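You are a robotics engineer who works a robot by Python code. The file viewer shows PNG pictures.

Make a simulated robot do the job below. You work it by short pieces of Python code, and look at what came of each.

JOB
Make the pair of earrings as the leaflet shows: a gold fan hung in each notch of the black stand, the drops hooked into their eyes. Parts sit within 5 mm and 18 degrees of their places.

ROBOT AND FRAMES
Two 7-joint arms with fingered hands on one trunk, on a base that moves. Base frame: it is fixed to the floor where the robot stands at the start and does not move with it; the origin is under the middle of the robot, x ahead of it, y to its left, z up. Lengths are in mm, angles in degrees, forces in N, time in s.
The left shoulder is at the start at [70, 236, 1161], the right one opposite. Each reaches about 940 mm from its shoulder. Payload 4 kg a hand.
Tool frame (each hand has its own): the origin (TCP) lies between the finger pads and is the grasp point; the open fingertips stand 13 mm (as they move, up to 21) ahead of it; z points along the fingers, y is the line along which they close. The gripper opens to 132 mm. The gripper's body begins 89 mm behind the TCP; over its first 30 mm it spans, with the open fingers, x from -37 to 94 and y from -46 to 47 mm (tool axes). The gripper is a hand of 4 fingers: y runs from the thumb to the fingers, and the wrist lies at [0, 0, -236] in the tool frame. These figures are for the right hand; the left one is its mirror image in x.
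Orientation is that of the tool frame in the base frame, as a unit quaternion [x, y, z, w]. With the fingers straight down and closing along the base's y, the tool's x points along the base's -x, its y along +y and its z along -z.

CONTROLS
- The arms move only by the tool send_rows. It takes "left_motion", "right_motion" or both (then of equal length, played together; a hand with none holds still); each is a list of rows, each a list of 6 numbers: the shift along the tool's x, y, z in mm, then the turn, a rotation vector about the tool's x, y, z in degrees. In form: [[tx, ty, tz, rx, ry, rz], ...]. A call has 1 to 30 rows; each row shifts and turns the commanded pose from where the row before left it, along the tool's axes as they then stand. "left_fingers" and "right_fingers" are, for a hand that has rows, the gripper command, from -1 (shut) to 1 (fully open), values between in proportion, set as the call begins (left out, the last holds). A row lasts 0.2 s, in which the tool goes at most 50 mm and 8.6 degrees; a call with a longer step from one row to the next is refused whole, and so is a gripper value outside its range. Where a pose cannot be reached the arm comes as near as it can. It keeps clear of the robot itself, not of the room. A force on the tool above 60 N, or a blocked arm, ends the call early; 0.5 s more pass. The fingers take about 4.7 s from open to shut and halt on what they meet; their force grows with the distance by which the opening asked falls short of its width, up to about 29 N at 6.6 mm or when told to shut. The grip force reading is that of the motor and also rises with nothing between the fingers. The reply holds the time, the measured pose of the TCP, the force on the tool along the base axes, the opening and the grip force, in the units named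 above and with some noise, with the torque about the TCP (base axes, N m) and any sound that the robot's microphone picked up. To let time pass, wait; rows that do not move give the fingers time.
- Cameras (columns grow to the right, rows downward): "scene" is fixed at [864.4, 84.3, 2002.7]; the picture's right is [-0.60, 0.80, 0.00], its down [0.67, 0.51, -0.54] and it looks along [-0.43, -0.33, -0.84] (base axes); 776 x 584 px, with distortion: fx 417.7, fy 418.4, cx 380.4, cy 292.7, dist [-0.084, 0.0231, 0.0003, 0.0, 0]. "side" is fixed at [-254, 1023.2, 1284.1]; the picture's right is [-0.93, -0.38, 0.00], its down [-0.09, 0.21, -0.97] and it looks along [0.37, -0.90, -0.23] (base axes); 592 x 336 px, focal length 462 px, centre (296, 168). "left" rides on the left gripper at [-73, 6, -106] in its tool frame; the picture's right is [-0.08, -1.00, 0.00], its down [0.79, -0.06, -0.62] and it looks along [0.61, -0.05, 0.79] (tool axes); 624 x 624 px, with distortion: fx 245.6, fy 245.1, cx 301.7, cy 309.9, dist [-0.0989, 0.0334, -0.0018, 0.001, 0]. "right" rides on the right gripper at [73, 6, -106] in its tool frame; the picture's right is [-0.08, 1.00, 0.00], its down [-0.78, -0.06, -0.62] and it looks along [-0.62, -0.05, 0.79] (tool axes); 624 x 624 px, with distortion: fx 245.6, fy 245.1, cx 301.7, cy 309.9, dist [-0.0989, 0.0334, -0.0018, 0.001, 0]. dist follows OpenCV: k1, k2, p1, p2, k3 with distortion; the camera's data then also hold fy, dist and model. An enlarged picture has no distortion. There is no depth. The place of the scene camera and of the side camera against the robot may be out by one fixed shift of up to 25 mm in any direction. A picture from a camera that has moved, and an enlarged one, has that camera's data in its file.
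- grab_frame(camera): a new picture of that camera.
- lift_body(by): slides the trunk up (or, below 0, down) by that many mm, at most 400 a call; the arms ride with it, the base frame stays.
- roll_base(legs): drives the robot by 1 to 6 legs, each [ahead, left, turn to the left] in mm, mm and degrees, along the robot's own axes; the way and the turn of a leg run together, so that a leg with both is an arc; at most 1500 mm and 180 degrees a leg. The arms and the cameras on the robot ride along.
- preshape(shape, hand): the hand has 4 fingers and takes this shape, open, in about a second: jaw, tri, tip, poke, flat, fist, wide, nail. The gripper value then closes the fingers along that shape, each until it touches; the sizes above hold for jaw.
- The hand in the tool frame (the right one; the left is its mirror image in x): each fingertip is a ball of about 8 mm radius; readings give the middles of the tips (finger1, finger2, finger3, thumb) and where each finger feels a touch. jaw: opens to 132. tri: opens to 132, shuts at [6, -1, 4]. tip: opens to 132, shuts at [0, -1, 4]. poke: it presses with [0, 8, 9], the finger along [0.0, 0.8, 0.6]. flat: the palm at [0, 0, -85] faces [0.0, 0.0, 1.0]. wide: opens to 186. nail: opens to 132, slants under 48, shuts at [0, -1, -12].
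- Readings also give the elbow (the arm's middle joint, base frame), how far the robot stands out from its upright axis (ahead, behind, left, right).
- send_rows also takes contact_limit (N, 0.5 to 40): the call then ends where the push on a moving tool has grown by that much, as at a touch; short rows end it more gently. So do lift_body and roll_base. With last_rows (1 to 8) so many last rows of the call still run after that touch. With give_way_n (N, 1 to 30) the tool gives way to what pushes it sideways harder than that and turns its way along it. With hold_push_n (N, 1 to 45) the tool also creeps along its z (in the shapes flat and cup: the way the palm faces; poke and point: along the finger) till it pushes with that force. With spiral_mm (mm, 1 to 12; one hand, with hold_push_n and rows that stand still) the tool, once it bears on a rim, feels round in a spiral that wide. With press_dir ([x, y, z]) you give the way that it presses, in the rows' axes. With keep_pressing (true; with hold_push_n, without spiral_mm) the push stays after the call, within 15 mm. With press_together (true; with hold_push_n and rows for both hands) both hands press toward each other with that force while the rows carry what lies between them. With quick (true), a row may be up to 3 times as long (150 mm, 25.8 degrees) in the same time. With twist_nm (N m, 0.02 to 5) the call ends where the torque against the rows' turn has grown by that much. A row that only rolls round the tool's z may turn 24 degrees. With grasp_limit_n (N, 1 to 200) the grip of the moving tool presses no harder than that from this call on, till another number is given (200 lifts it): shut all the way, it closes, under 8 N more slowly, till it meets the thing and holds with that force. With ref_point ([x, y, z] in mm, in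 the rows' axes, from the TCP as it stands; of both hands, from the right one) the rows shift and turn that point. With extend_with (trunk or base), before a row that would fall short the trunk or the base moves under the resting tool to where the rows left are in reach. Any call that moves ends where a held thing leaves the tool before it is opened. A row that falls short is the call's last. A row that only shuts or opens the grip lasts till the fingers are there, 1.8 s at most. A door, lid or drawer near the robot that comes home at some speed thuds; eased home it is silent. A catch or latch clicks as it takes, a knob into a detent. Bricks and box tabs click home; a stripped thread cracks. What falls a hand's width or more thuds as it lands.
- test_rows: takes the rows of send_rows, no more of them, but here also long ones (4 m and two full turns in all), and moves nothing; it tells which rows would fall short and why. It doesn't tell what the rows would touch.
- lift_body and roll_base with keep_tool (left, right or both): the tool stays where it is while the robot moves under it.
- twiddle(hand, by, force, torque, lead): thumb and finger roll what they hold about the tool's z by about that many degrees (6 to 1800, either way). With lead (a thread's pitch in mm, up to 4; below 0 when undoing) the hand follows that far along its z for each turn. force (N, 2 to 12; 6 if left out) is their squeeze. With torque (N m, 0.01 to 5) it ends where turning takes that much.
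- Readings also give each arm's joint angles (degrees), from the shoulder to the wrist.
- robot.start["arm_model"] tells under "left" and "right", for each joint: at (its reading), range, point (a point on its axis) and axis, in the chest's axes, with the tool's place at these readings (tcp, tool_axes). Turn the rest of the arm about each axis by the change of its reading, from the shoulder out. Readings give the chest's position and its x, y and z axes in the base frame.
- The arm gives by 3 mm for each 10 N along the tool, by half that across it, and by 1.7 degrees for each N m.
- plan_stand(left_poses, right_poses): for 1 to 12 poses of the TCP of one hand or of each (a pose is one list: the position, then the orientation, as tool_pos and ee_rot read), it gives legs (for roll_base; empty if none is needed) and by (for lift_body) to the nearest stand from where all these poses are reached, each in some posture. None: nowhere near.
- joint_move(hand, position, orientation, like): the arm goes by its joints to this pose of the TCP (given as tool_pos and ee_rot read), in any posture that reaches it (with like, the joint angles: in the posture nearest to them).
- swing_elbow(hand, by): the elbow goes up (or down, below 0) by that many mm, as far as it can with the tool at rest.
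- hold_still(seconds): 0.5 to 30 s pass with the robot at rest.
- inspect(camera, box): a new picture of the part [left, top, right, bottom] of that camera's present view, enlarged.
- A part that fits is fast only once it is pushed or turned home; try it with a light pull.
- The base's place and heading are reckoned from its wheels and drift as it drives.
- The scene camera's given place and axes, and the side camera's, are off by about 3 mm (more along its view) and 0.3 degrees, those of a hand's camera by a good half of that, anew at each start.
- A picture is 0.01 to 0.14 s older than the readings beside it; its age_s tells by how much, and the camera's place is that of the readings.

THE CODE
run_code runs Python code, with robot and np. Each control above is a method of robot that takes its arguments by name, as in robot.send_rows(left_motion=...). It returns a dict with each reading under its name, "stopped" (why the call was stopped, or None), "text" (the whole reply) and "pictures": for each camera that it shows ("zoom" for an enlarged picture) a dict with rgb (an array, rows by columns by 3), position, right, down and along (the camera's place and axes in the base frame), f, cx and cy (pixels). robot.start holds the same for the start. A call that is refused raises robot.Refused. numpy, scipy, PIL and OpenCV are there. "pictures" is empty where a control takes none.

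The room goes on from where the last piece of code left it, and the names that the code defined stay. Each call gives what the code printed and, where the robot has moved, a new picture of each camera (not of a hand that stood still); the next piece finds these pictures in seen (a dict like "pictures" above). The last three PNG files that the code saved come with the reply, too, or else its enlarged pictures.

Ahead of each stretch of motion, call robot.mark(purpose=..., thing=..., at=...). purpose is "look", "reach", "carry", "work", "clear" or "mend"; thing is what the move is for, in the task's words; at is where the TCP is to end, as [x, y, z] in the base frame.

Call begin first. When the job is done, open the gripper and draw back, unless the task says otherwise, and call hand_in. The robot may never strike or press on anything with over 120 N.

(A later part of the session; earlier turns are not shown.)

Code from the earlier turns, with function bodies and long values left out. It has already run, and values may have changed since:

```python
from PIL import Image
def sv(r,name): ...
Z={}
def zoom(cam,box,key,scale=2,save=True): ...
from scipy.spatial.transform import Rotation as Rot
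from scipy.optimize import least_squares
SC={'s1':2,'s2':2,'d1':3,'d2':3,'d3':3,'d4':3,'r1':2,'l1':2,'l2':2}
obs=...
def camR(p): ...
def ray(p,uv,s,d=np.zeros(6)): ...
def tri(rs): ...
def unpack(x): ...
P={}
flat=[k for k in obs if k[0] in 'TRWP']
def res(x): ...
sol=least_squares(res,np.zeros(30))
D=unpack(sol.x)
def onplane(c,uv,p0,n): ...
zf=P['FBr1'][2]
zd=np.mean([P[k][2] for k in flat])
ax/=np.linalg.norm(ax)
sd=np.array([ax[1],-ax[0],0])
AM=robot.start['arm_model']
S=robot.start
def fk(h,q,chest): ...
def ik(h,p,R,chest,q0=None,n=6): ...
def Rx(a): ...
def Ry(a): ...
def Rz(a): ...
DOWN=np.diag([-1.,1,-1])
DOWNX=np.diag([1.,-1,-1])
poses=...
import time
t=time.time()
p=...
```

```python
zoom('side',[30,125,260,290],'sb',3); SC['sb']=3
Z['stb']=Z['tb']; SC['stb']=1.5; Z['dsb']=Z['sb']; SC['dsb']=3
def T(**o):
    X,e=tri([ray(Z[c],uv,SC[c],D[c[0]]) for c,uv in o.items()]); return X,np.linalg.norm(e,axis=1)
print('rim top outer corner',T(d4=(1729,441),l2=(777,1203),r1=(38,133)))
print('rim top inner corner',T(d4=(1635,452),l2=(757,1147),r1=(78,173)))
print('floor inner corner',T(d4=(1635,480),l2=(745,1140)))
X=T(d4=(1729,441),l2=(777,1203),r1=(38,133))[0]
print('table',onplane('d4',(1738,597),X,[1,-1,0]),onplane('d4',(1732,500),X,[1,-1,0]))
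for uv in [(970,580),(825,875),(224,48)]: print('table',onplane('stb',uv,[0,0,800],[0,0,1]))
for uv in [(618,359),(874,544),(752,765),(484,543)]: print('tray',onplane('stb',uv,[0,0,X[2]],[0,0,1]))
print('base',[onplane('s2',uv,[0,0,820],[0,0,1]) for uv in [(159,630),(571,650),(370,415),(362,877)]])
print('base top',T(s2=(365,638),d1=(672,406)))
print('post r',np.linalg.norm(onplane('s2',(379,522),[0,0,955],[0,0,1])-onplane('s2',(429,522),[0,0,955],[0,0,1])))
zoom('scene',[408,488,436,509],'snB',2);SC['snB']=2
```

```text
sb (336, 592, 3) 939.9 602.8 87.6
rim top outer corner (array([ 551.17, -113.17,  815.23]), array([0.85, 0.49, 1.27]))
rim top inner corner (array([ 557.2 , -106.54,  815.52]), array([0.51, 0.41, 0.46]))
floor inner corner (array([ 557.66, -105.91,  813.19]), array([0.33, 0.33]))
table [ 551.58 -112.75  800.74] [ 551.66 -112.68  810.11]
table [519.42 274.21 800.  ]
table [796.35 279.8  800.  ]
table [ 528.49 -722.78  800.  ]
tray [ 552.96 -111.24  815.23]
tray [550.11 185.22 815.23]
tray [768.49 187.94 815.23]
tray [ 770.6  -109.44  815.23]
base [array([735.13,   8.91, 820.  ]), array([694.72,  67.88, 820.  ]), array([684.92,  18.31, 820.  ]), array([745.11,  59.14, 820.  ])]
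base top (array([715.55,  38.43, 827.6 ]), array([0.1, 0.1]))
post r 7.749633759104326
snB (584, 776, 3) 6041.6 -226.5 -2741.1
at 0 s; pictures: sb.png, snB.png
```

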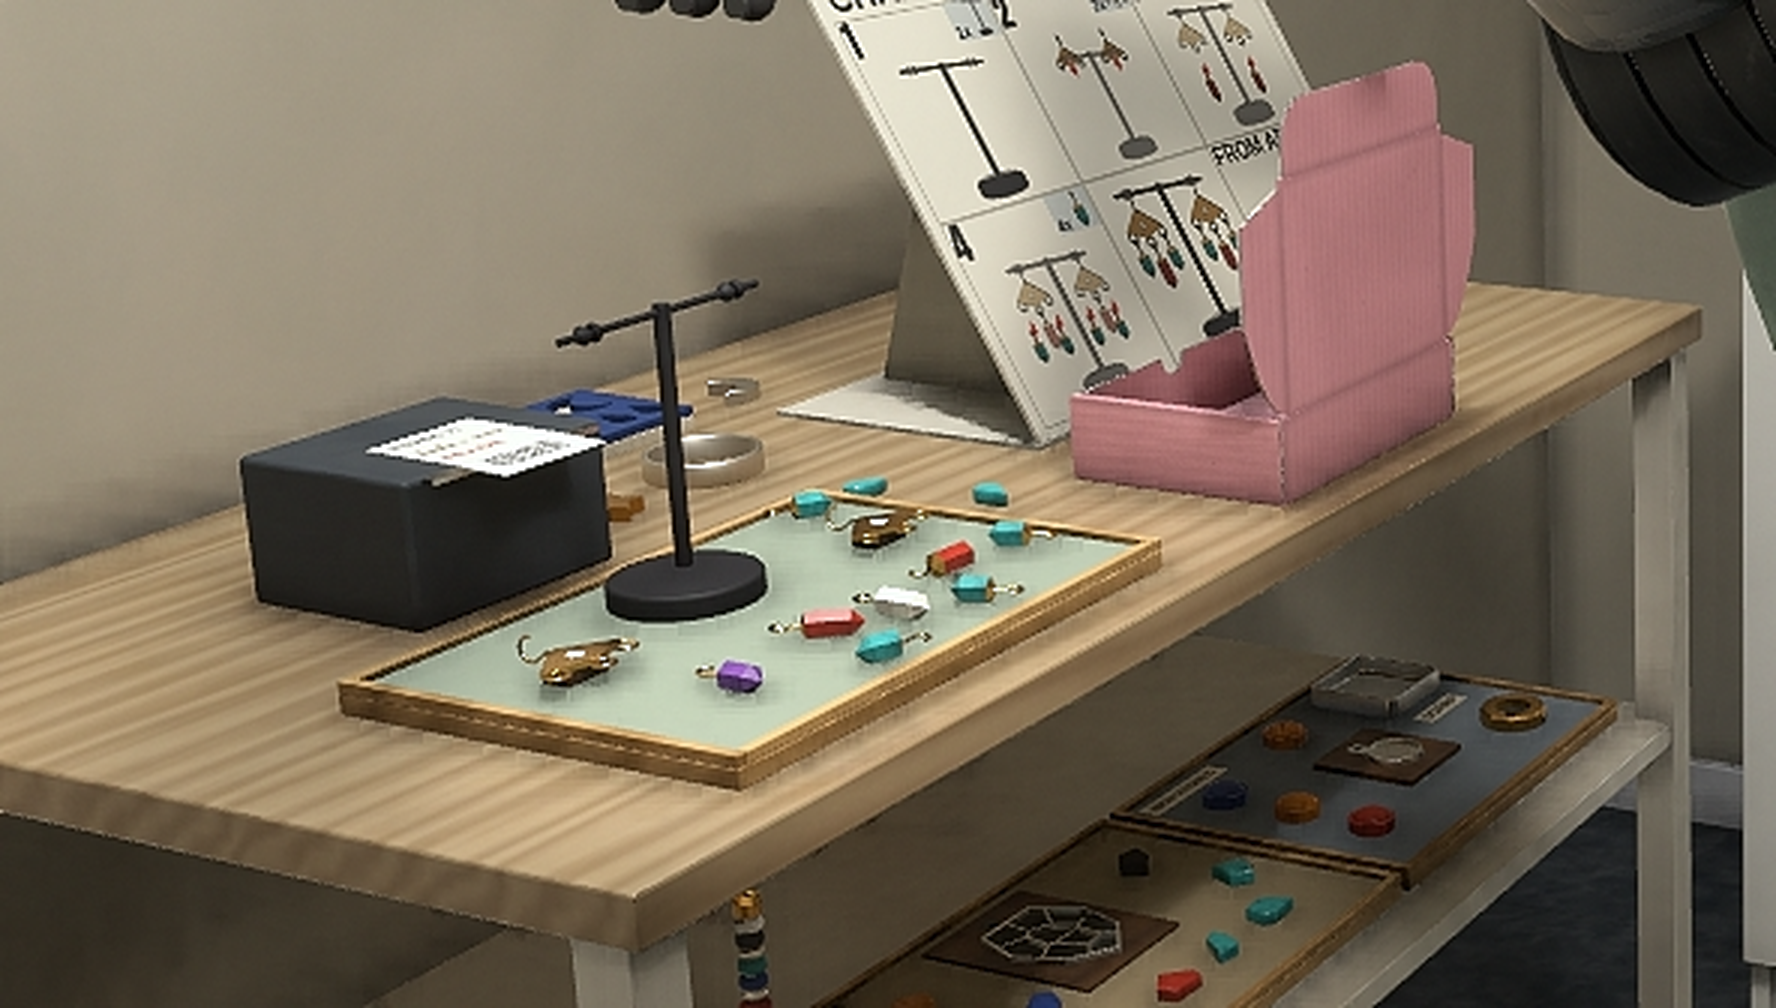

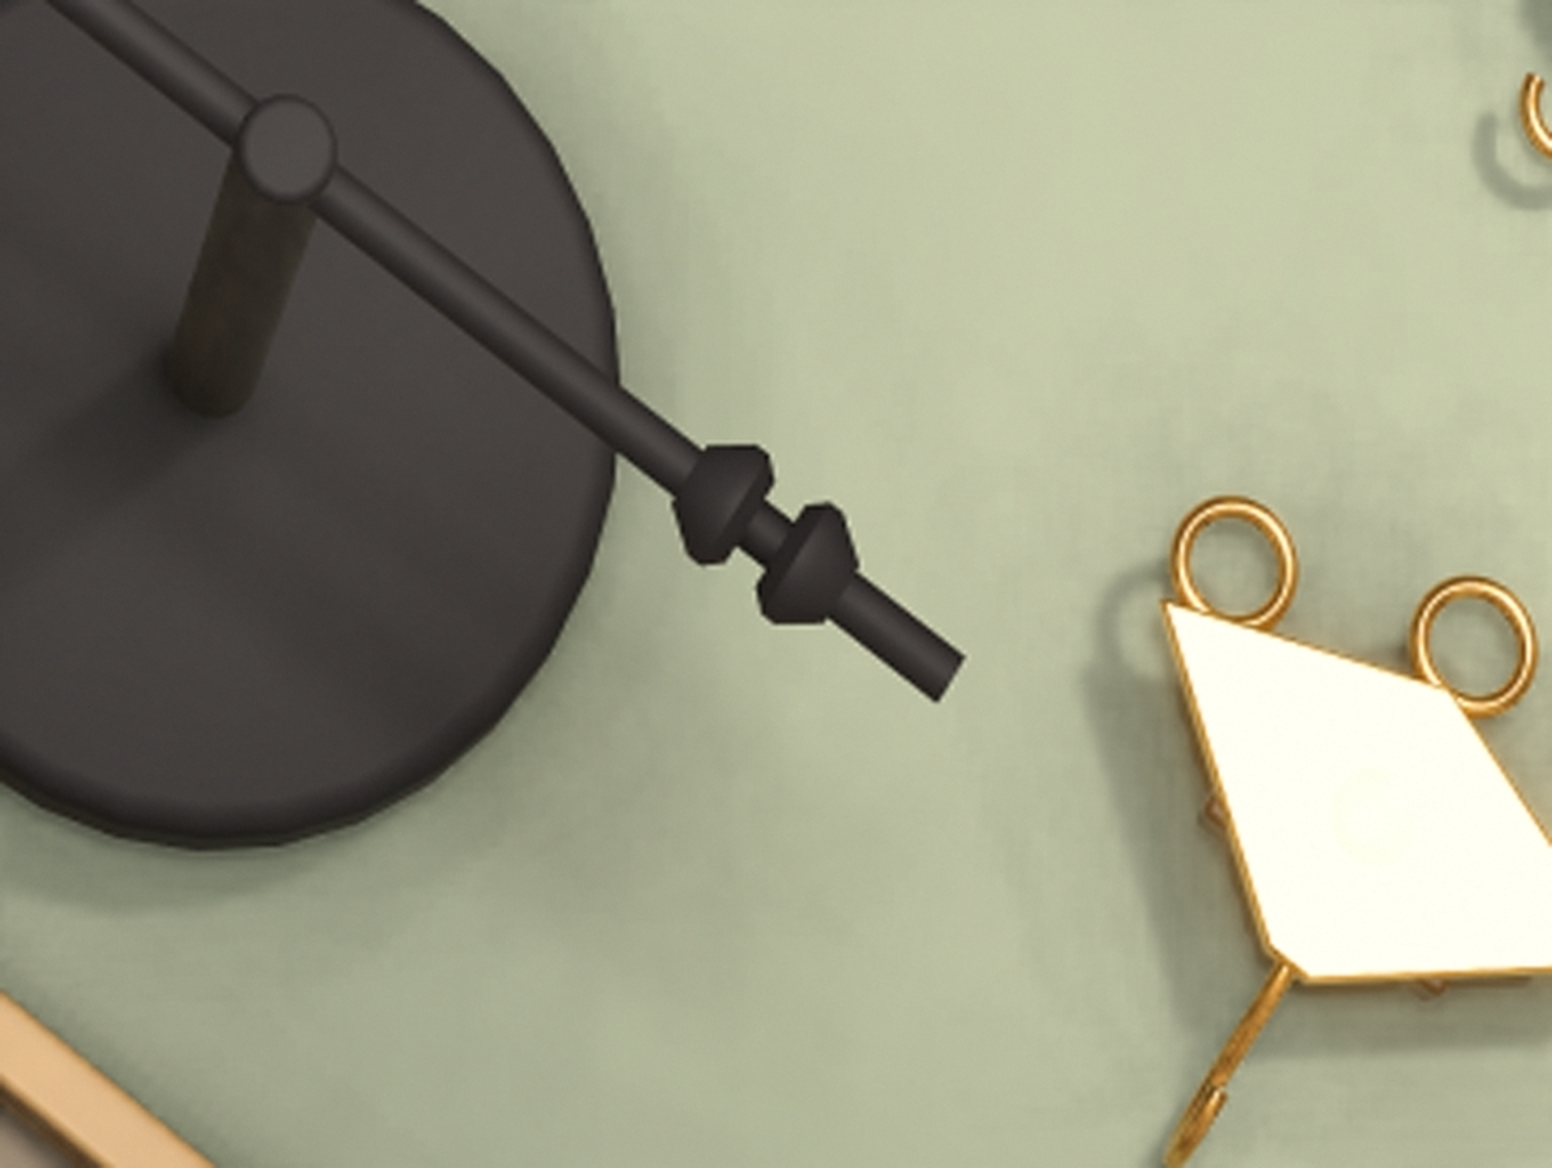

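```python
from scipy.spatial.transform import Slerp
def rod(a,t):
    K=np.array([[0,-a[2],a[1]],[a[2],0,-a[0]],[-a[1],a[0],0]]); return np.eye(3)+np.sin(t)*K+(1-np.cos(t))*K@K
MD={h:dict(a=np.array(AM[h]['axis'])/np.linalg.norm(AM[h]['axis'],axis=1)[:,None],p=np.array(AM[h]['point']),at=np.array(AM[h]['at']),rg=np.array(AM[h]['range'])) for h in AM}
def fkJ(h,q,chest):
    m=MD[h]; R=np.eye(3); t=np.zeros(3); pts=[]; ax=[]
    for i in range(7):
        p=m['p'][i]; pts.append(R@p+t+chest); ax.append(R@m['a'][i])
        Ri=rod(m['a'][i],np.radians(q[i]-m['at'][i])); t=R@(p-Ri@p)+t; R=R@Ri
    X=R@np.array(AM[h]['tcp'])+t+chest; pts=np.array(pts); ax=np.array(ax)
    return X,R@np.array(AM[h]['tool_axes']).T,pts,np.r_[np.cross(ax,X-pts).T/200,ax.T]
def step(h,q,p,R,chest,it=12):
    lo,hi=MD[h]['rg'].T; mid=(lo+hi)/2
    for i in range(it):
        X,Rr,pts,J=fkJ(h,q,chest); e=np.r_[(p-X)/200,Rot.from_matrix(R@Rr.T).as_rotvec()]
        s=(q-mid)/(hi-lo)*2; W=np.diag(np.clip(1.02-s**4,.01,1))
        Ji=W@J.T@np.linalg.inv(J@W@J.T+1e-4*np.eye(6)); dq=Ji@e
        if i<it-4: dq+=(np.eye(7)-np.linalg.pinv(J))@(-0.08*s**5)
        q=np.clip(q+np.degrees(np.clip(dq,-.2,.2)),lo,hi)
    X,Rr,pts,J=fkJ(h,q,chest)
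    return q,np.linalg.norm(np.r_[p-X,200*Rot.from_matrix(R@Rr.T).as_rotvec()]),pts
def follow(h,q,p,R,chest,n=25):
    p0,R0,_,_=fkJ(h,q,chest); rv=Rot.from_matrix(R@R0.T).as_rotvec(); em=0
    for s in np.linspace(0,1,n)[1:]:
        q,e,pts=step(h,q,p0+(np.array(p)-p0)*s,Rot.from_rotvec(rv*s).as_matrix()@R0,chest); em=max(em,e)
    return q,round(em,1),pts[3].round(0)
for ch in ([103,-80,1160],[120,-80,1250],[103,-80,1080]):
    ch=np.array(ch,float); print(ch)
    q0=MD['left']['at'].copy()
    q,e,el=follow('left',q0,*poses['LfanPick'][1:],ch); print('Lpick',q.round(0),e,el)
    q2,e,el=follow('left',q,*poses['LfanHang'][1:],ch); print('Lhang',q2.round(0),e,el)
    qq=q.copy(); qq[6]+=180
    q2,e,el=follow('left',qq,[712,83,918],Rz(-10)@Ry(-78)@DOWNX,ch); print('Lhang camdown',q2.round(0),e,el)
    qr=MD['right']['at'].copy(); 
    q2,e,el=follow('right',qr,[682,-62,826],DOWN,ch); print('Rpick camback',q2.round(0),e,el)
    q3,e,el=follow('right',q2,[712,-7,918],Rz(10)@Ry(-78)@DOWN,ch); print('Rhang camdown',q3.round(0),e,el)
    q2[6]-=180
    q3,e,el=follow('right',q2,[712,-7,918],Rz(10)@Ry(-90)@DOWNX,ch); print('Rhang camup',q3.round(0),e,el)
    for k in ['R1','R2','T1','T2','T3','T4']:
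        qh,e,el=follow('left',qq,*poses['hang-27_70'][1:],ch)
        q2,e,el2=follow('left',qh,poses[k][1],Rz(-30)@DOWNX,ch)
        q2,e2,el2=follow('left',q2,*poses[k][1:],ch); print(k,q2.round(0),e,e2,el2)
    print('hang',qh.round(0),el)
```

```text
[ 103.  -80. 1160.]
Traceback (most recent call last):
  File "code11", line 30, in <module>
    q,e,el=follow('left',q0,*poses['LfanPick'][1:],ch); print('Lpick',q.round(0),e,el)
           ~~~~~~^^^^^^^^^^^^^^^^^^^^^^^^^^^^^^^^^^^^^
  File "code11", line 25, in follow
    q,e,pts=step(h,q,p0+(np.array(p)-p0)*s,Rot.from_rotvec(rv*s).as_matrix()@R0,chest); em=max(em,e)
            ~~~~^^^^^^^^^^^^^^^^^^^^^^^^^^^^^^^^^^^^^^^^^^^^^^^^^^^^^^^^^^^^^^^^^^^^^^
  File "code11", line 18, in step
    if i<it-4: dq+=(np.eye(7)-np.linalg.pinv(J))@(-0.08*s**5)
                    ~~~~~~~~~^~~~~~~~~~~~~~~~~~
ValueError: operands could not be broadcast together with shapes (7,7) (7,6)
at 0 s; pictures: none, as the robot has not moved
```

```python
def step(h,q,p,R,chest,it=12):
    lo,hi=MD[h]['rg'].T; mid=(lo+hi)/2
    for i in range(it):
        X,Rr,pts,J=fkJ(h,q,chest); e=np.r_[(p-X)/200,Rot.from_matrix(R@Rr.T).as_rotvec()]
        s=(q-mid)/(hi-lo)*2; W=np.diag(np.clip(1.02-s**4,.01,1))
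        Ji=W@J.T@np.linalg.inv(J@W@J.T+1e-4*np.eye(6)); dq=Ji@e
        if i<it-4: dq+=(np.eye(7)-np.linalg.pinv(J)@J)@(-0.08*s**5)
        q=np.clip(q+np.degrees(np.clip(dq,-.2,.2)),lo,hi)
    X,Rr,pts,J=fkJ(h,q,chest)
    return q,np.linalg.norm(np.r_[p-X,200*Rot.from_matrix(R@Rr.T).as_rotvec()]),pts
for ch in ([103,-80,1160],[120,-80,1250],[103,-80,1080]):
    ch=np.array(ch,float); print(ch)
    q0=MD['left']['at'].copy()
    q,e,el=follow('left',q0,*poses['LfanPick'][1:],ch); print('Lpick',q.round(0),e,el)
    q2,e,el=follow('left',q,*poses['LfanHang'][1:],ch); print('Lhang',q2.round(0),e,el)
    qq=q.copy(); qq[6]+=180
    q2,e,el=follow('left',qq,[712,83,918],Rz(-10)@Ry(-78)@DOWNX,ch); print('Lhang camdown',q2.round(0),e,el)
    qr=MD['right']['at'].copy(); 
    q2,e,el=follow('right',qr,[682,-62,826],DOWN,ch); print('Rpick camback',q2.round(0),e,el)
    q3,e,el=follow('right',q2,[712,-7,918],Rz(10)@Ry(-78)@DOWN,ch); print('Rhang camdown',q3.round(0),e,el)
    q2[6]-=180
    q3,e,el=follow('right',q2,[712,-7,918],Rz(10)@Ry(-90)@DOWNX,ch); print('Rhang camup',q3.round(0),e,el)
    for k in ['R1','R2','T1','T2','T3','T4']:
        qh,e,el=follow('left',qq,*poses['hang-27_70'][1:],ch)
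        q2,e,el2=follow('left',qh,poses[k][1],Rz(-30)@DOWNX,ch)
        q2,e2,el2=follow('left',q2,*poses[k][1:],ch); print(k,q2.round(0),e,e2,el2)
    print('hang',qh.round(0),el)
```

```text
[ 103.  -80. 1160.]
Lpick [ 102.   41. -113.  104.  -66.   -8. -118.] 0.0 [ 447.  361. 1210.]
Lhang [  87.   32. -147.  117.   84.  -54. -172.] 179.6 [ 470.  327. 1120.]
Lhang camdown [ 51.  56. -92. 126.  46. -49. -44.] 0.0 [ 340.  427. 1024.]
Rpick camback [ 103.   -1. -118.   70.  -68.   21.   72.] 0.0 [ 511. -280. 1223.]
Rhang camdown [  88.    6. -111.  106.  -61.  -85.   80.] 0.0 [ 518. -323. 1141.]
Rhang camup [  89.    0. -121.  102.  -57.  -97.  -92.] 0.0 [ 517. -289. 1142.]
R1 [  99.   14. -107.   91.  -75.    8.  163.] 0.0 0.0 [ 511.  211. 1206.]
R2 [ 104.   27. -115.  102.  -70.    9.  110.] 0.0 0.0 [ 485.  289. 1228.]
T1 [ 105.    6. -116.   89.  -66.   16.  -76.] 0.0 0.0 [ 510.  161. 1239.]
T2 [ 106.   19. -116.  105.  -66.   10.  -75.] 0.0 0.0 [ 498.  241. 1243.]
T3 [ 106.   32. -116.  112.  -69.    7.  -41.] 0.0 0.0 [ 470.  316. 1235.]
T4 [  96.   -8. -117.   43.  -75.   25.  110.] 0.0 0.0 [ 509.   78. 1185.]
hang [ 52.  56. -73. 108. -10.   5.  43.] [ 347.  427. 1033.]
[ 120.  -80. 1250.]
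Lpick [  88.   42. -110.  102.  -61.  -18. -123.] 0.0 [ 465.  364. 1233.]
Lhang [  72.   26. -147.  104.   84.  -53. -172.] 173.2 [ 483.  293. 1128.]
Lhang camdown [ 35.  51. -87. 117.  52. -37. -51.] 0.0 [ 327.  406. 1053.]
Rpick camback [  91.   -1. -115.   67.  -67.   10.   70.] 0.0 [ 534. -282. 1242.]
Rhang camdown [  87.   -1. -128.  101.  -36.  -87.   73.] 0.0 [ 533. -288. 1215.]
Rhang camup [  83.   -8. -134.   93.  -49.  -99.  -88.] 0.0 [ 523. -247. 1188.]
R1 [  85.   15. -104.   88.  -75.   -4.  160.] 0.0 0.0 [ 529.  213. 1214.]
R2 [  90.   28. -111.   99.  -69.   -3.  106.] 0.0 0.0 [ 507.  293. 1240.]
T1 [  92.    6. -114.   86.  -66.    4.  -78.] 0.0 0.0 [ 535.  163. 1251.]
T2 [  93.   19. -115.  102.  -66.   -2.  -78.] 0.0 0.0 [ 525.  241. 1253.]
T3 [  91.   33. -114.  109.  -68.   -6.  -45.] 0.0 0.0 [ 495.  318. 1246.]
T4 [  84.   -7. -108.   39.  -75.    9.  106.] 0.0 0.0 [ 525.   83. 1207.]
hang [ 39.  52. -71. 101.  -6.   9.  33.] [ 346.  411. 1074.]
[ 103.  -80. 1080.]
Lpick [ 115.   40. -116.  106.  -69.    2. -115.] 0.0 [ 432.  359. 1187.]
Lhang [ 104.   41. -147.  129.   83.  -52. -172.] 186.1 [ 443.  368. 1121.]
Lhang camdown [ 69.  62. -95. 133.  28. -59. -26.] 0.0 [ 348.  446. 1008.]
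Rpick camback [ 113.   -2. -119.   72.  -68.   31.   74.] 0.0 [ 494. -279. 1203.]
Rhang camdown [ 114.  -10. -122.  109.  -83.  -61.  125.] 0.0 [ 484. -232. 1205.]
Rhang camup [ 118.  -23. -143.  105.  -84.  -57.  -15.] 93.7 [ 457. -163. 1205.]
R1 [ 110.   14. -109.   94.  -75.   19.  166.] 0.0 0.0 [ 495.  210. 1193.]
R2 [ 116.   27. -116.  105.  -71.   19.  111.] 0.0 0.0 [ 465.  288. 1211.]
T1 [ 116.    6. -117.   92.  -65.   26.  -74.] 0.0 0.0 [ 488.  162. 1223.]
T2 [ 118.   19. -116.  107.  -67.   20.  -73.] 0.0 0.0 [ 474.  242. 1227.]
T3 [ 119.   32. -117.  115.  -70.   18.  -40.] 0.0 0.0 [ 448.  315. 1218.]
T4 [ 107.   -9. -123.   48.  -74.   37.  114.] 0.0 0.0 [ 499.   78. 1166.]
hang [ 63.  60. -75. 114. -14.   3.  53.] [353. 440. 997.]
at 0 s; pictures: none, as the robot has not moved
```

```python
robot.mark(purpose='reach',thing='right gold fan',at=[678,-67,825])
r=robot.roll_base(legs=[[100,-60,0]]); print(r['text'])
r=robot.preshape(shape='tip',hand='right'); print(r['text']); LAST=r
for i in range(4):
    g=robot.grab_frame(camera='right'); p=g['pictures']['right']; print(p['position'],p['along']*100,p['right']*100)
print(g.keys())
```

```text
time: 1.8
left_tool_pos: [534.4, 156.1, 1151.0]
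left_ee_rot: [0.0, 1.0, 0.001, -0.001]
left_ft_force: [0.0, -0.2, -0.1]
left_torque: [-0.01, 0.0, 0.0]
left_grip_width: 131.7
left_gripper_force: 0.1
left_shape: jaw
left_fingertips: [[-23.4, 74.3, 4.8], [0.2, 74.1, 5.5], [23.0, 73.4, 4.2], [-0.2, -75.7, 4.1]]
left_joint angles: [156.9, 34.0, -124.7, 109.6, -83.8, 51.7, -118.8]
left_elbow: [303.5, 348.2, 1434.0]
right_tool_pos: [552.7, -234.0, 1152.7]
right_ee_rot: [-0.001, 1.0, -0.001, -0.001]
right_ft_force: [-0.5, -0.3, 0.7]
right_torque: [0.0, 0.0, -0.02]
right_grip_width: 131.7
right_gripper_force: 0.0
right_shape: jaw
right_fingertips: [[22.8, 73.5, 4.9], [0.2, 74.1, 5.1], [-23.4, 73.5, 5.2], [-0.4, -74.5, 3.7]]
right_joint angles: [152.2, 28.8, -120.1, 104.8, -83.7, 51.6, 64.0]
right_elbow: [331.8, -435.8, 1434.6]
trunk travel left (down, up): [-640.0, 300.0]
robot x, y, heading: [100.4, -59.8, 0.1]
stands out: [535.0, 288.0, 488.0, 456.0]
chest position: [102.7, -58.9, 1159.6]
chest axes: [[1.0, 0.0012, -0.0029], [-0.0012, 1.0, -0.0001], [0.0029, 0.0001, 1.0]]
time: 2.7
left_tool_pos: [534.4, 156.5, 1150.9]
left_ee_rot: [0.0, 1.0, 0.001, -0.001]
left_ft_force: [-1.3, 0.0, 0.9]
left_torque: [0.0, 0.0, -0.03]
left_grip_width: 131.7
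left_gripper_force: 0.0
left_shape: jaw
left_fingertips: [[-23.4, 74.3, 4.8], [0.2, 74.1, 5.5], [23.0, 73.4, 4.2], [-0.2, -75.7, 4.1]]
left_joint angles: [156.9, 34.0, -124.7, 109.5, -83.8, 51.7, -118.9]
left_elbow: [303.5, 348.2, 1434.0]
right_tool_pos: [552.8, -233.7, 1152.7]
right_ee_rot: [-0.001, 1.0, -0.001, -0.001]
right_ft_force: [-0.1, 0.1, -0.4]
right_torque: [0.03, 0.02, -0.01]
right_grip_width: 131.8
right_gripper_force: 0.1
right_shape: tip
right_fingertips: [[22.2, 98.2, -9.8], [0.2, 74.1, 5.1], [-23.2, 98.8, -9.3], [0.7, -76.9, 4.1]]
right_joint angles: [152.1, 28.7, -120.1, 104.7, -83.7, 51.5, 64.0]
right_elbow: [331.8, -435.8, 1434.6]
trunk travel left (down, up): [-640.0, 300.0]
robot x, y, heading: [100.2, -59.7, 0.1]
stands out: [536.0, 288.0, 488.0, 456.0]
chest position: [102.3, -58.7, 1159.6]
chest axes: [[1.0, 0.0013, -0.0028], [-0.0013, 1.0, -0.0002], [0.0028, 0.0002, 1.0]]
[ 478.3 -228.  1259.4] [ 61.26  -4.88 -78.89] [ 7.71 99.7  -0.19]
[ 478.3 -228.  1259.4] [ 61.26  -4.88 -78.89] [ 7.71 99.7  -0.19]
[ 478.3 -228.  1259.4] [ 61.26  -4.88 -78.89] [ 7.71 99.7  -0.19]
[ 478.3 -228.  1259.4] [ 61.26  -4.88 -78.89] [ 7.71 99.7  -0.19]
dict_keys(['stopped', 'text', 'taken', 'pictures'])
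at 3 s; pictures: scene, right, left, side
```

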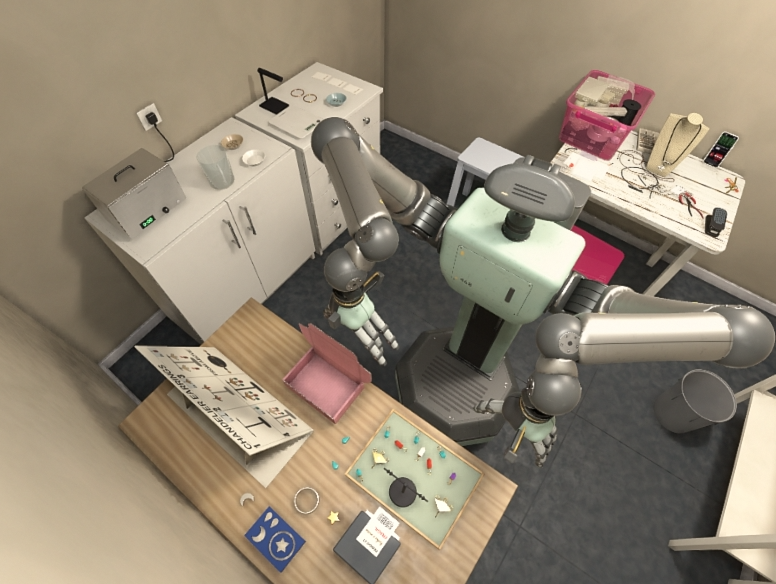

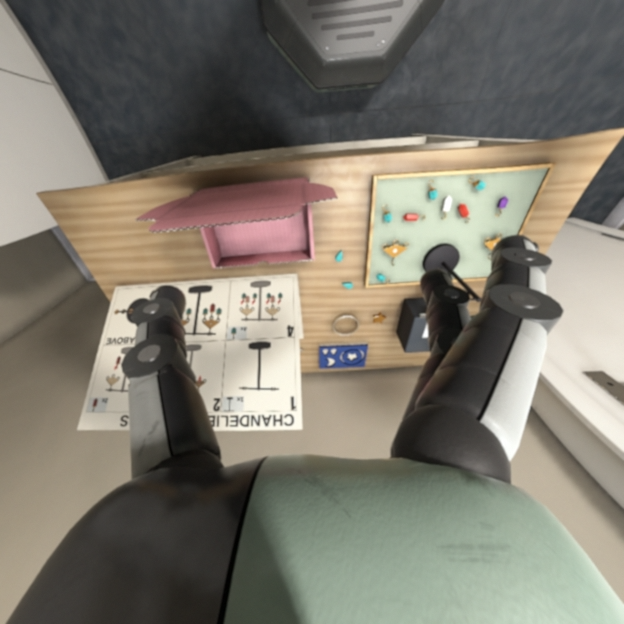

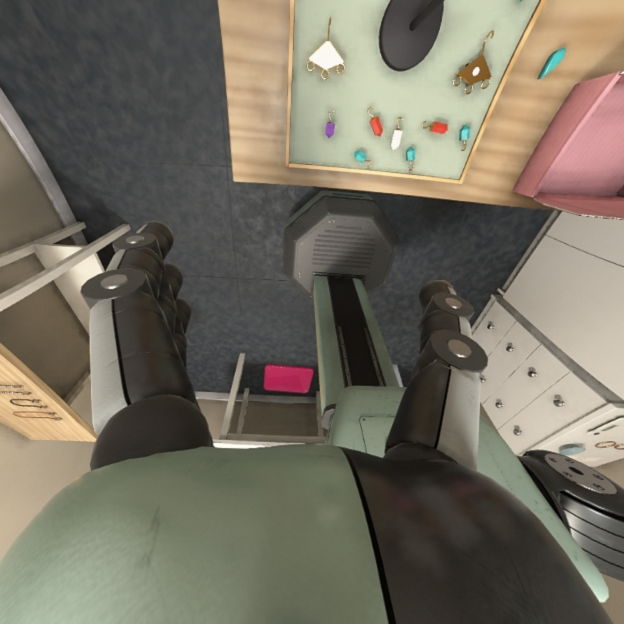

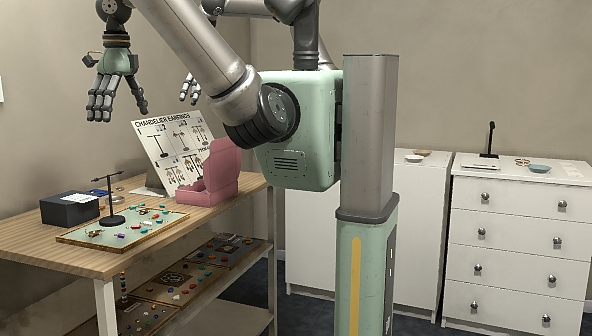

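```python
def zoom(cam,box,key,scale=2,save=True):
    r=robot.inspect(camera=cam,box=[int(round(v)) for v in box]); p=dict(list(r['pictures'].values())[0]); Z[key]=p; SC[key]=scale; p['cam']=cam
    if cam in('left','right'): p['tp']=np.array(LAST[cam+'_tool_pos']); p['tq']=np.array(LAST[cam+'_ee_rot']); p['tips']=np.array(LAST[cam+'_fingertips'])
    im=Image.fromarray(p['rgb'])
    if save: im.resize((int(im.width*scale),int(im.height*scale)),Image.LANCZOS).save(key+'.png')
    return p
zoom('right',[372,165,512,295],'r2'); zoom('left',[300,10,500,180],'l3'); 
print(LAST['right_tool_pos'],repr(LAST['right_ee_rot']),[float(x) for x in LAST['right_ee_rot']],Z['r2']['position'],seen['right']['position'],Z['l3']['position'])
```

```text
[552.8, -233.7, 1152.7] [-0.001, 1.0, -0.001, -0.001] [-0.001, 1.0, -0.001, -0.001] [ 478.3 -228.  1259.4] [ 478.3 -228.  1259.4] [ 608.4  162.9 1259.4]
at 3 s; pictures: r2.png, l3.png
```

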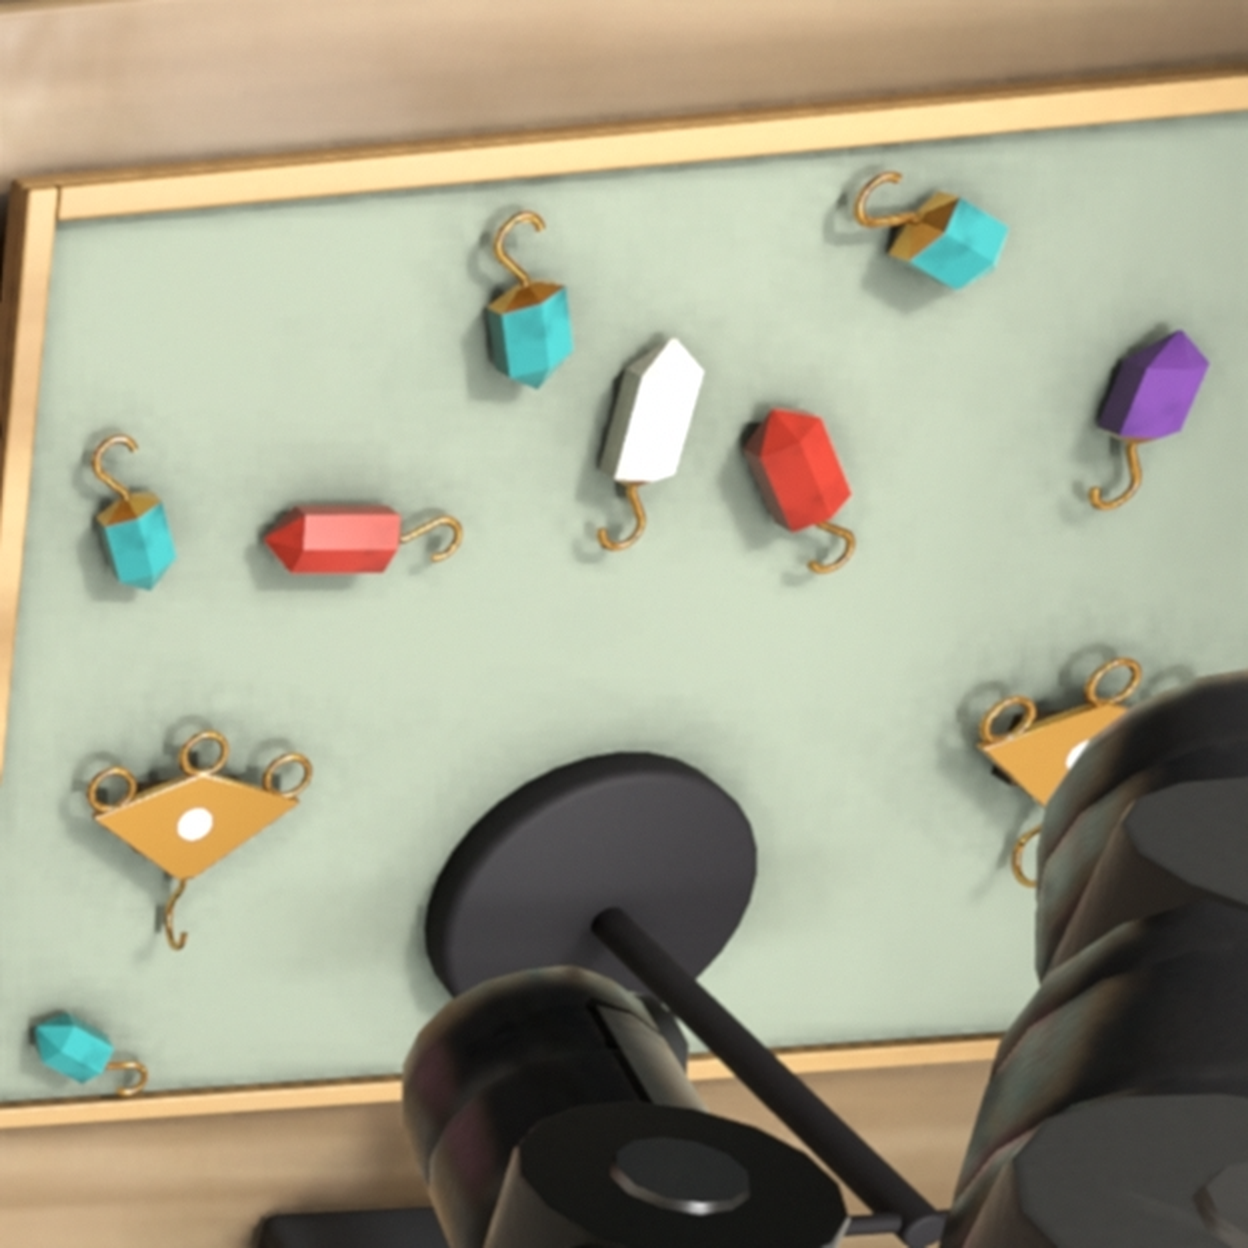

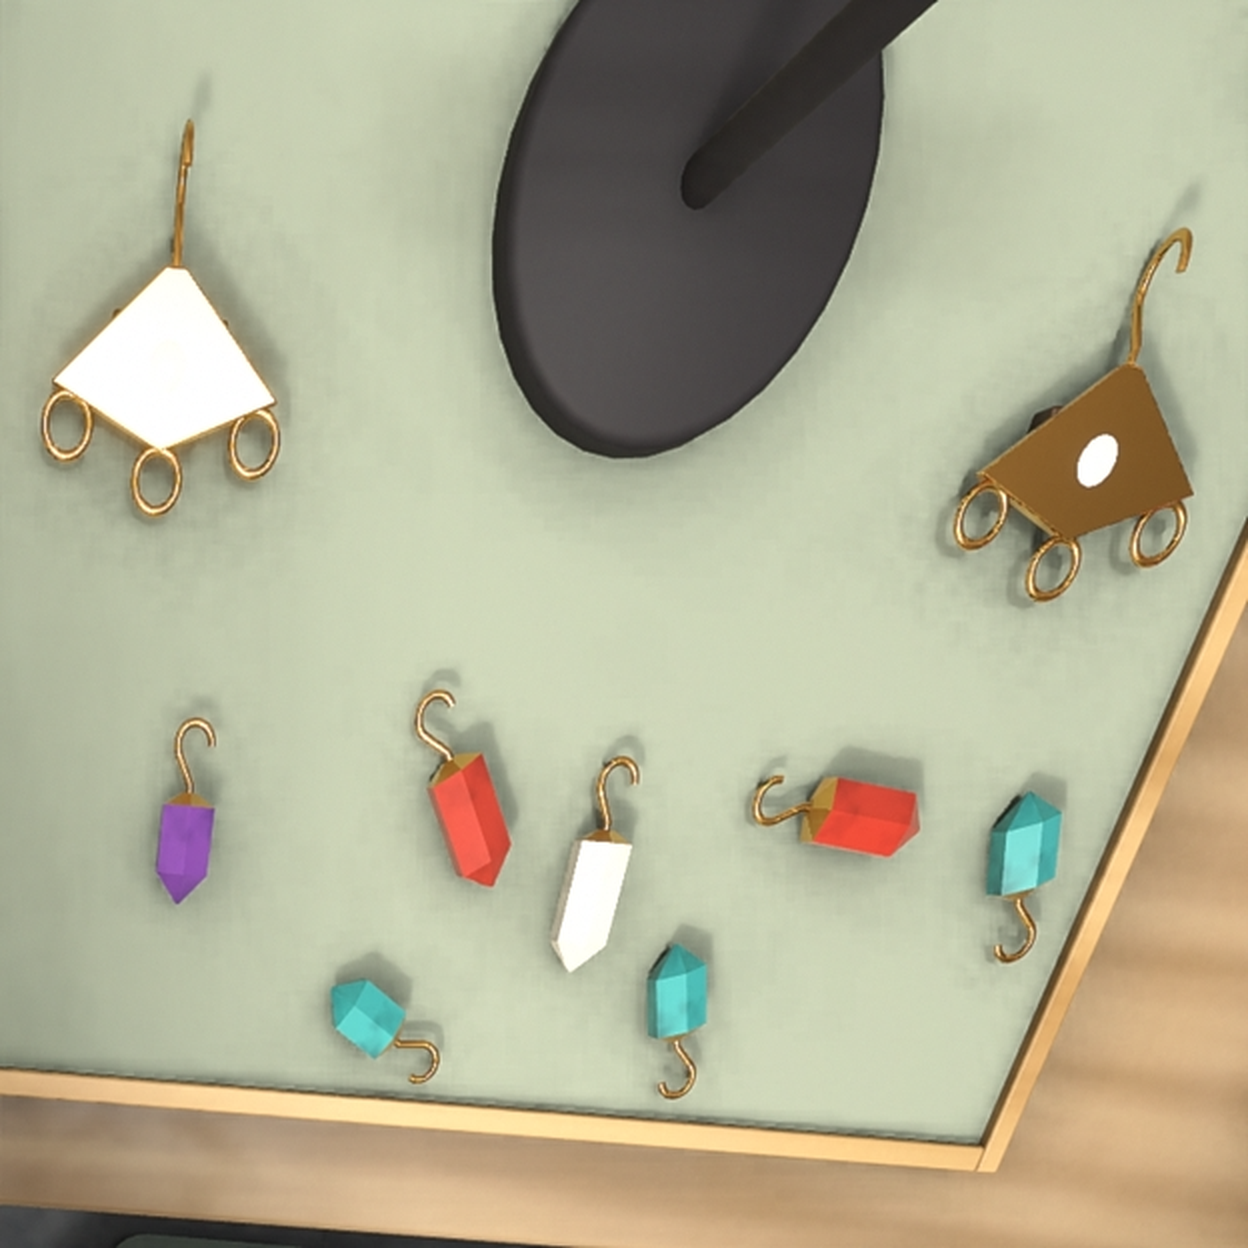

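```python
def add(c,**f):
    for k,uv in f.items(): obs.setdefault(k,{})[c]=uv
add('r2',T1end=(135,450),T1root=(127,498),T2end=(540,231),T2root=(526,285),R1tip=(265,540),R1root=(402,539),R1end=(434,558),R2end=(811,565),T3end=(899,180),T3root=(917,219),Wtip=(675,338),Wend=(604,529),Ptip=(1182,331),Pend=(1097,488),FAdot=(195,824),FAr0=(112,790),FAr1=(205,752),FAr2=(288,773),FBr0=(1008,719),FBr1=(1114,681),T4root=(110,1066),post=(926,1229))
add('l3',T1tip=(1031,792),T1root=(1019,897),T1end=(1000,945),T2tip=(678,944),T2root=(676,1041),T2end=(663,1083),R1root=(809,806),R1end=(783,779),R2tip=(491,885),R2root=(450,758),R2end=(450,707),T3root=(396,1041),T3end=(411,1077),Wtip=(570,971),Wend=(634,783),Ptip=(178,903),Pend=(211,746),FAdot=(1097,460),FAr0=(1159,533),FAr1=(1053,568),FAr2=(981,515),FBr0=(254,444),FBr1=(156,481),FBr2=(67,426),FBc0=(276,402),FBc2=(53,383))
CT={'right':np.array([73,6,-106.]),'left':np.array([-73,6,-106.])}
CR={}
for h,ks in (('right',[('r1',S),('r2',LAST)]),('left',[('l1',S),('l3',LAST)])):
    CR[h]=Rot.from_matrix([Rot.from_quat(r[h+'_ee_rot']).as_matrix().T@camR(Z[k]) for k,r in ks]).mean().as_matrix()
GRP={'l1':'l1','l2':'l1','r1':'r1'}
def bundle(verbose=True):
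    global D,DV,HE
    views=sorted({c for o in obs.values() for c in o}); hv=sorted({GRP.get(c,c) for c in views if c[0] in 'lr'})
    def unp(x):
        d={}
        for c in views:
            if c[0]=='s': d[c]=x[0:6]
            elif c[0]=='d': d[c]=x[6:12]
            else:
                h='left' if c[0]=='l' else 'right'; he=x[12:18] if h=='left' else x[18:24]; Rt=camR(Z[c])@CR[h].T
                i=27+6*hv.index(GRP.get(c,c)); v=np.r_[Rt@he[:3],Rt@he[3:]]+x[i:i+6]
                if c in('l1','l2','r1'): v=v+np.r_[np.r_[x[24:26],0]+np.cross([0,0,np.radians(x[26])],Z[c]['position']),0,0,x[26]]
                d[c]=v
        return d
    base={(k,c):ray(Z[c],uv,SC[c]) for k,o in obs.items() for c,uv in o.items()}
    sg=np.r_[[12]*3,[.3]*3,[12]*3,[.3]*3,[1.7]*3,[.17]*3,[1.7]*3,[.17]*3,2,2,.15,([.6]*3+[.06]*3)*len(hv)]
    def pts(x):
        d=unp(x); Rm={c:Rot.from_rotvec(np.radians(d[c][3:])).as_matrix() for c in d}
        return {k:tri([(base[k,c][0]+d[c][:3],Rm[c]@base[k,c][1]) for c in o]) for k,o in obs.items() if len(o)>1}
    def f(x):
        q=pts(x); zz=np.array([q[k][0][2] for k in flat])
        return np.r_[np.concatenate([np.ravel(v[1]) for v in q.values()])/.2,x/sg,(zz-zz.mean())/.25]
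    s=least_squares(f,np.zeros(len(sg)),loss='soft_l1',f_scale=2); x=s.x; DV=unp(x); D['s']=x[:6]; D['d']=x[6:12]; HE={'left':x[12:18],'right':x[18:24]}
    print(s.cost,D['s'],D['d'],HE,x[24:27]); print(dict(zip(hv,x[27:].reshape(-1,6))))
    for k,(X,e) in pts(x).items():
        P[k]=X
        if verbose: print(k,X,np.linalg.norm(e,axis=1).max().round(2))
bundle()
from scipy.interpolate import PchipInterpolator
def pose(h): return np.array(LAST[h+'_tool_pos'],float),Rot.from_quat(LAST[h+'_ee_rot']).as_matrix()
def rv(R): return np.degrees(Rot.from_matrix(R).as_rotvec())
def dense(wps,smooth=0.35,v=35,w=7):
    # polyline through poses, corners rounded; returns samples at equal 'row time'
    ps=[np.array(p,float) for p,R in wps]; Rs=[R for p,R in wps]
    t=np.r_[0,np.cumsum([max(np.linalg.norm(ps[i+1]-ps[i])/v,np.linalg.norm(rv(Rs[i].T@Rs[i+1]))/w,1e-3) for i in range(len(ps)-1)])]
    sl=Slerp(t,Rot.from_matrix(Rs)); ps=np.array(ps)
    def lin(s): s=min(max(s,0),t[-1]); return np.array([np.interp(s,t,ps[:,k]) for k in range(3)]),sl(s)
    def at(s):
        for i in range(1,len(t)-1):
            b=smooth*min(t[i]-t[i-1],t[i+1]-t[i])
            if b>0 and abs(s-t[i])<b:
                u=(s-t[i]+b)/(2*b); pa,ra=lin(t[i]-b*(1-u)); pb,rb=lin(t[i]+b*u)
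                return pa*(1-u)+pb*u,(ra*Rot.from_rotvec((ra.inv()*rb).as_rotvec()*u)).as_matrix()
        p,r=lin(s); return p,r.as_matrix()
    n=int(np.ceil(t[-1]+1.0)); wt=np.ones(n)
    if n>2: wt[0]=wt[-1]=.5
    return [at(s) for s in np.cumsum(wt)/wt.sum()*t[-1]]
def rows_of(p,R,seq):
    out=[]
    for p1,R1 in seq: out.append([float(a) for a in np.r_[R.T@(p1-p),rv(R.T@R1)]]); p,R=p1,R1
    return out
CMD={h:pose(h) for h in('left','right')}
def show(h):
    p,R=pose(h); print('t',LAST['time'],'stop',LAST['stopped'],'pos',p,'err',p-CMD[h][0],rv(R@CMD[h][1].T),'F',LAST[h+'_ft_force'],'w',LAST[h+'_grip_width'],'gf',LAST[h+'_gripper_force'],'\n tips',LAST[h+'_fingertips'],'q',LAST[h+'_joint angles'],'elbow',LAST[h+'_elbow'],'chest',LAST['chest position'])
    for l in LAST['text'].split('\n'):
        if l.split(':')[0] not in S: print(' >',l)
def gv(wd): return float(np.clip(wd/66-1,-1,1))
def go(h,wps,width=None,v=35,w=7,smooth=.35,test=False,hold=0,**kw):
    global LAST
    seq=dense([CMD[h]]+list(wps),smooth,v,w) if wps else []; seq=seq+[seq[-1] if seq else CMD[h]]*hold; rows=rows_of(*CMD[h],seq)
    if test:
        k=int(np.ceil(len(seq)/30)); s2=seq[::-1][::k][::-1]
        print(len(rows),robot.test_rows(**{h+'_motion':rows_of(*CMD[h],s2)})['text']); return seq
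    for i in range(0,len(rows),30):
        a={h+'_motion':rows[i:i+30]}
        if width is not None: a[h+'_fingers']=gv(width)
        LAST=robot.send_rows(**a,**kw); CMD[h]=seq[min(i+30,len(seq))-1]
        if LAST['stopped']: CMD[h]=pose(h); break
    show(h)
```

```text
109.6289131674965 [ -1.5   -6.65 -12.64   0.03  -0.27  -0.12] [ -5.44  -5.69 -13.59  -0.24   0.11   0.09] {'left': array([ 0.6 , -0.17,  0.49, -0.01, -0.06,  0.15]), 'right': array([-0.74,  0.4 , -0.99,  0.05,  0.24, -0.08])} [ 1.62 -0.53 -0.03]
{'l1': array([ 0.26,  0.17,  0.23, -0.01, -0.02, -0.02]), 'l3': array([-0.34, -0.19, -0.3 ,  0.01,  0.01,  0.  ]), 'r1': array([-0.12, -0.22, -0.29,  0.01,  0.01,  0.02]), 'r2': array([ 0.21,  0.28,  0.42, -0.02,  0.01, -0.01])}
T1tip [632.54 -80.36 816.47] 0.36
T1end [602.61 -88.13 816.57] 0.31
T1root [612.29 -88.27 816.61] 0.39
T2tip [596.77  -6.51 816.57] 0.45
T2end [566.78 -13.71 816.56] 0.21
T2root [576.39 -14.04 816.62] 0.27
R1tip [623.55 -57.28 816.53] 0.21
R1root [625.45 -28.51 816.81] 0.64
R1end [630.18 -20.14 816.54] 0.37
R2tip [604.66  43.67 816.57] 0.22
R2root [627.74  60.38 816.47] 0.27
R2end [637.51  62.46 816.22] 0.68
T3tip [580.99  78.51 816.6 ] 0.04
T3root [570.27  59.57 817.01] 0.47
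T3end [562.84  53.61 816.52] 0.26
Wtip [588.97  18.67 816.58] 0.22
Wend [626.53  15.   816.54] 0.22
Ptip [595.16 120.91 817.14] 0.2
Pend [625.64 117.21 816.63] 0.23
T4tip [741.56 -93.1  816.72] 0.32
T4root [753.3  -74.44 817.42] 0.71
T4end [761.68 -70.19 816.26] 0.26
FAdot [686.63 -63.79 821.38] 0.25
FAr0 [676.97 -84.03 820.08] 0.12
FAr1 [669.75 -63.89 819.82] 0.22
FAr2 [676.65 -43.68 819.5 ] 0.47
FBr0 [675.14 116.56 819.88] 0.21
FBr1 [667.99 136.7  819.69] 0.15
FBr2 [674.81 156.82 819.78] 0.11
FBc0 [681.4  113.33 821.13] 0.19
FBc2 [680.97 160.21 820.84] 0.29
post [716.49  36.89 954.13] 0.17
endA [716.8  -25.31 950.74] 0.15
endB [716.07  99.25 950.59] 0.13
nA [716.97  -8.19 950.68] 0.08
nB [716.03  82.14 950.7 ] 0.02
at 3 s; pictures: none, as the robot has not moved
```

```python
RA=Rz(40)@DOWN; gA=P['FAr1']+[10,-4.6,3.2]
wp=[(gA+[-14,-16,75],RA),(gA+[0,0,26],RA)]
go('right',wp,test=True,v=24)
robot.mark(purpose='reach',thing='right gold fan',at=[float(x) for x in gA])
go('right',wp,width=42,v=24)
zoom('right',[200,170,420,390],'r3')
zoom('side',[120,180,190,220],'d5',3)
```

```text
17 every row is in reach
right fingertips at the last pose, as now bent (base frame): [[598.0, -7.0, 860.0], [631.0, -11.0, 846.0], [633.0, 23.0, 860.0], [728.0, -126.0, 846.0]]
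t 7.2 stop None pos [679.4 -68.8 850.3] err [-0.35 -0.31  1.28] [ 0.29 -0.14 -0.12] F [0.2, 0.2, -0.1] w 42.4 gf 0.1 
 tips [[22.8, 97.8, -7.7], [0.6, 28.2, 4.4], [-23.2, 98.8, -9.3], [0.0, -31.4, 3.1]] q [114.3, 0.4, -129.9, 81.0, -53.6, 29.6, 42.0] elbow [496.0, -272.6, 1283.2] chest [103.0, -58.4, 1159.9]
 > right joints allow a turn about the tool's z of: [140.0, -220.0]
at 7 s; pictures: scene, right, side, r3.png, d5.png
```

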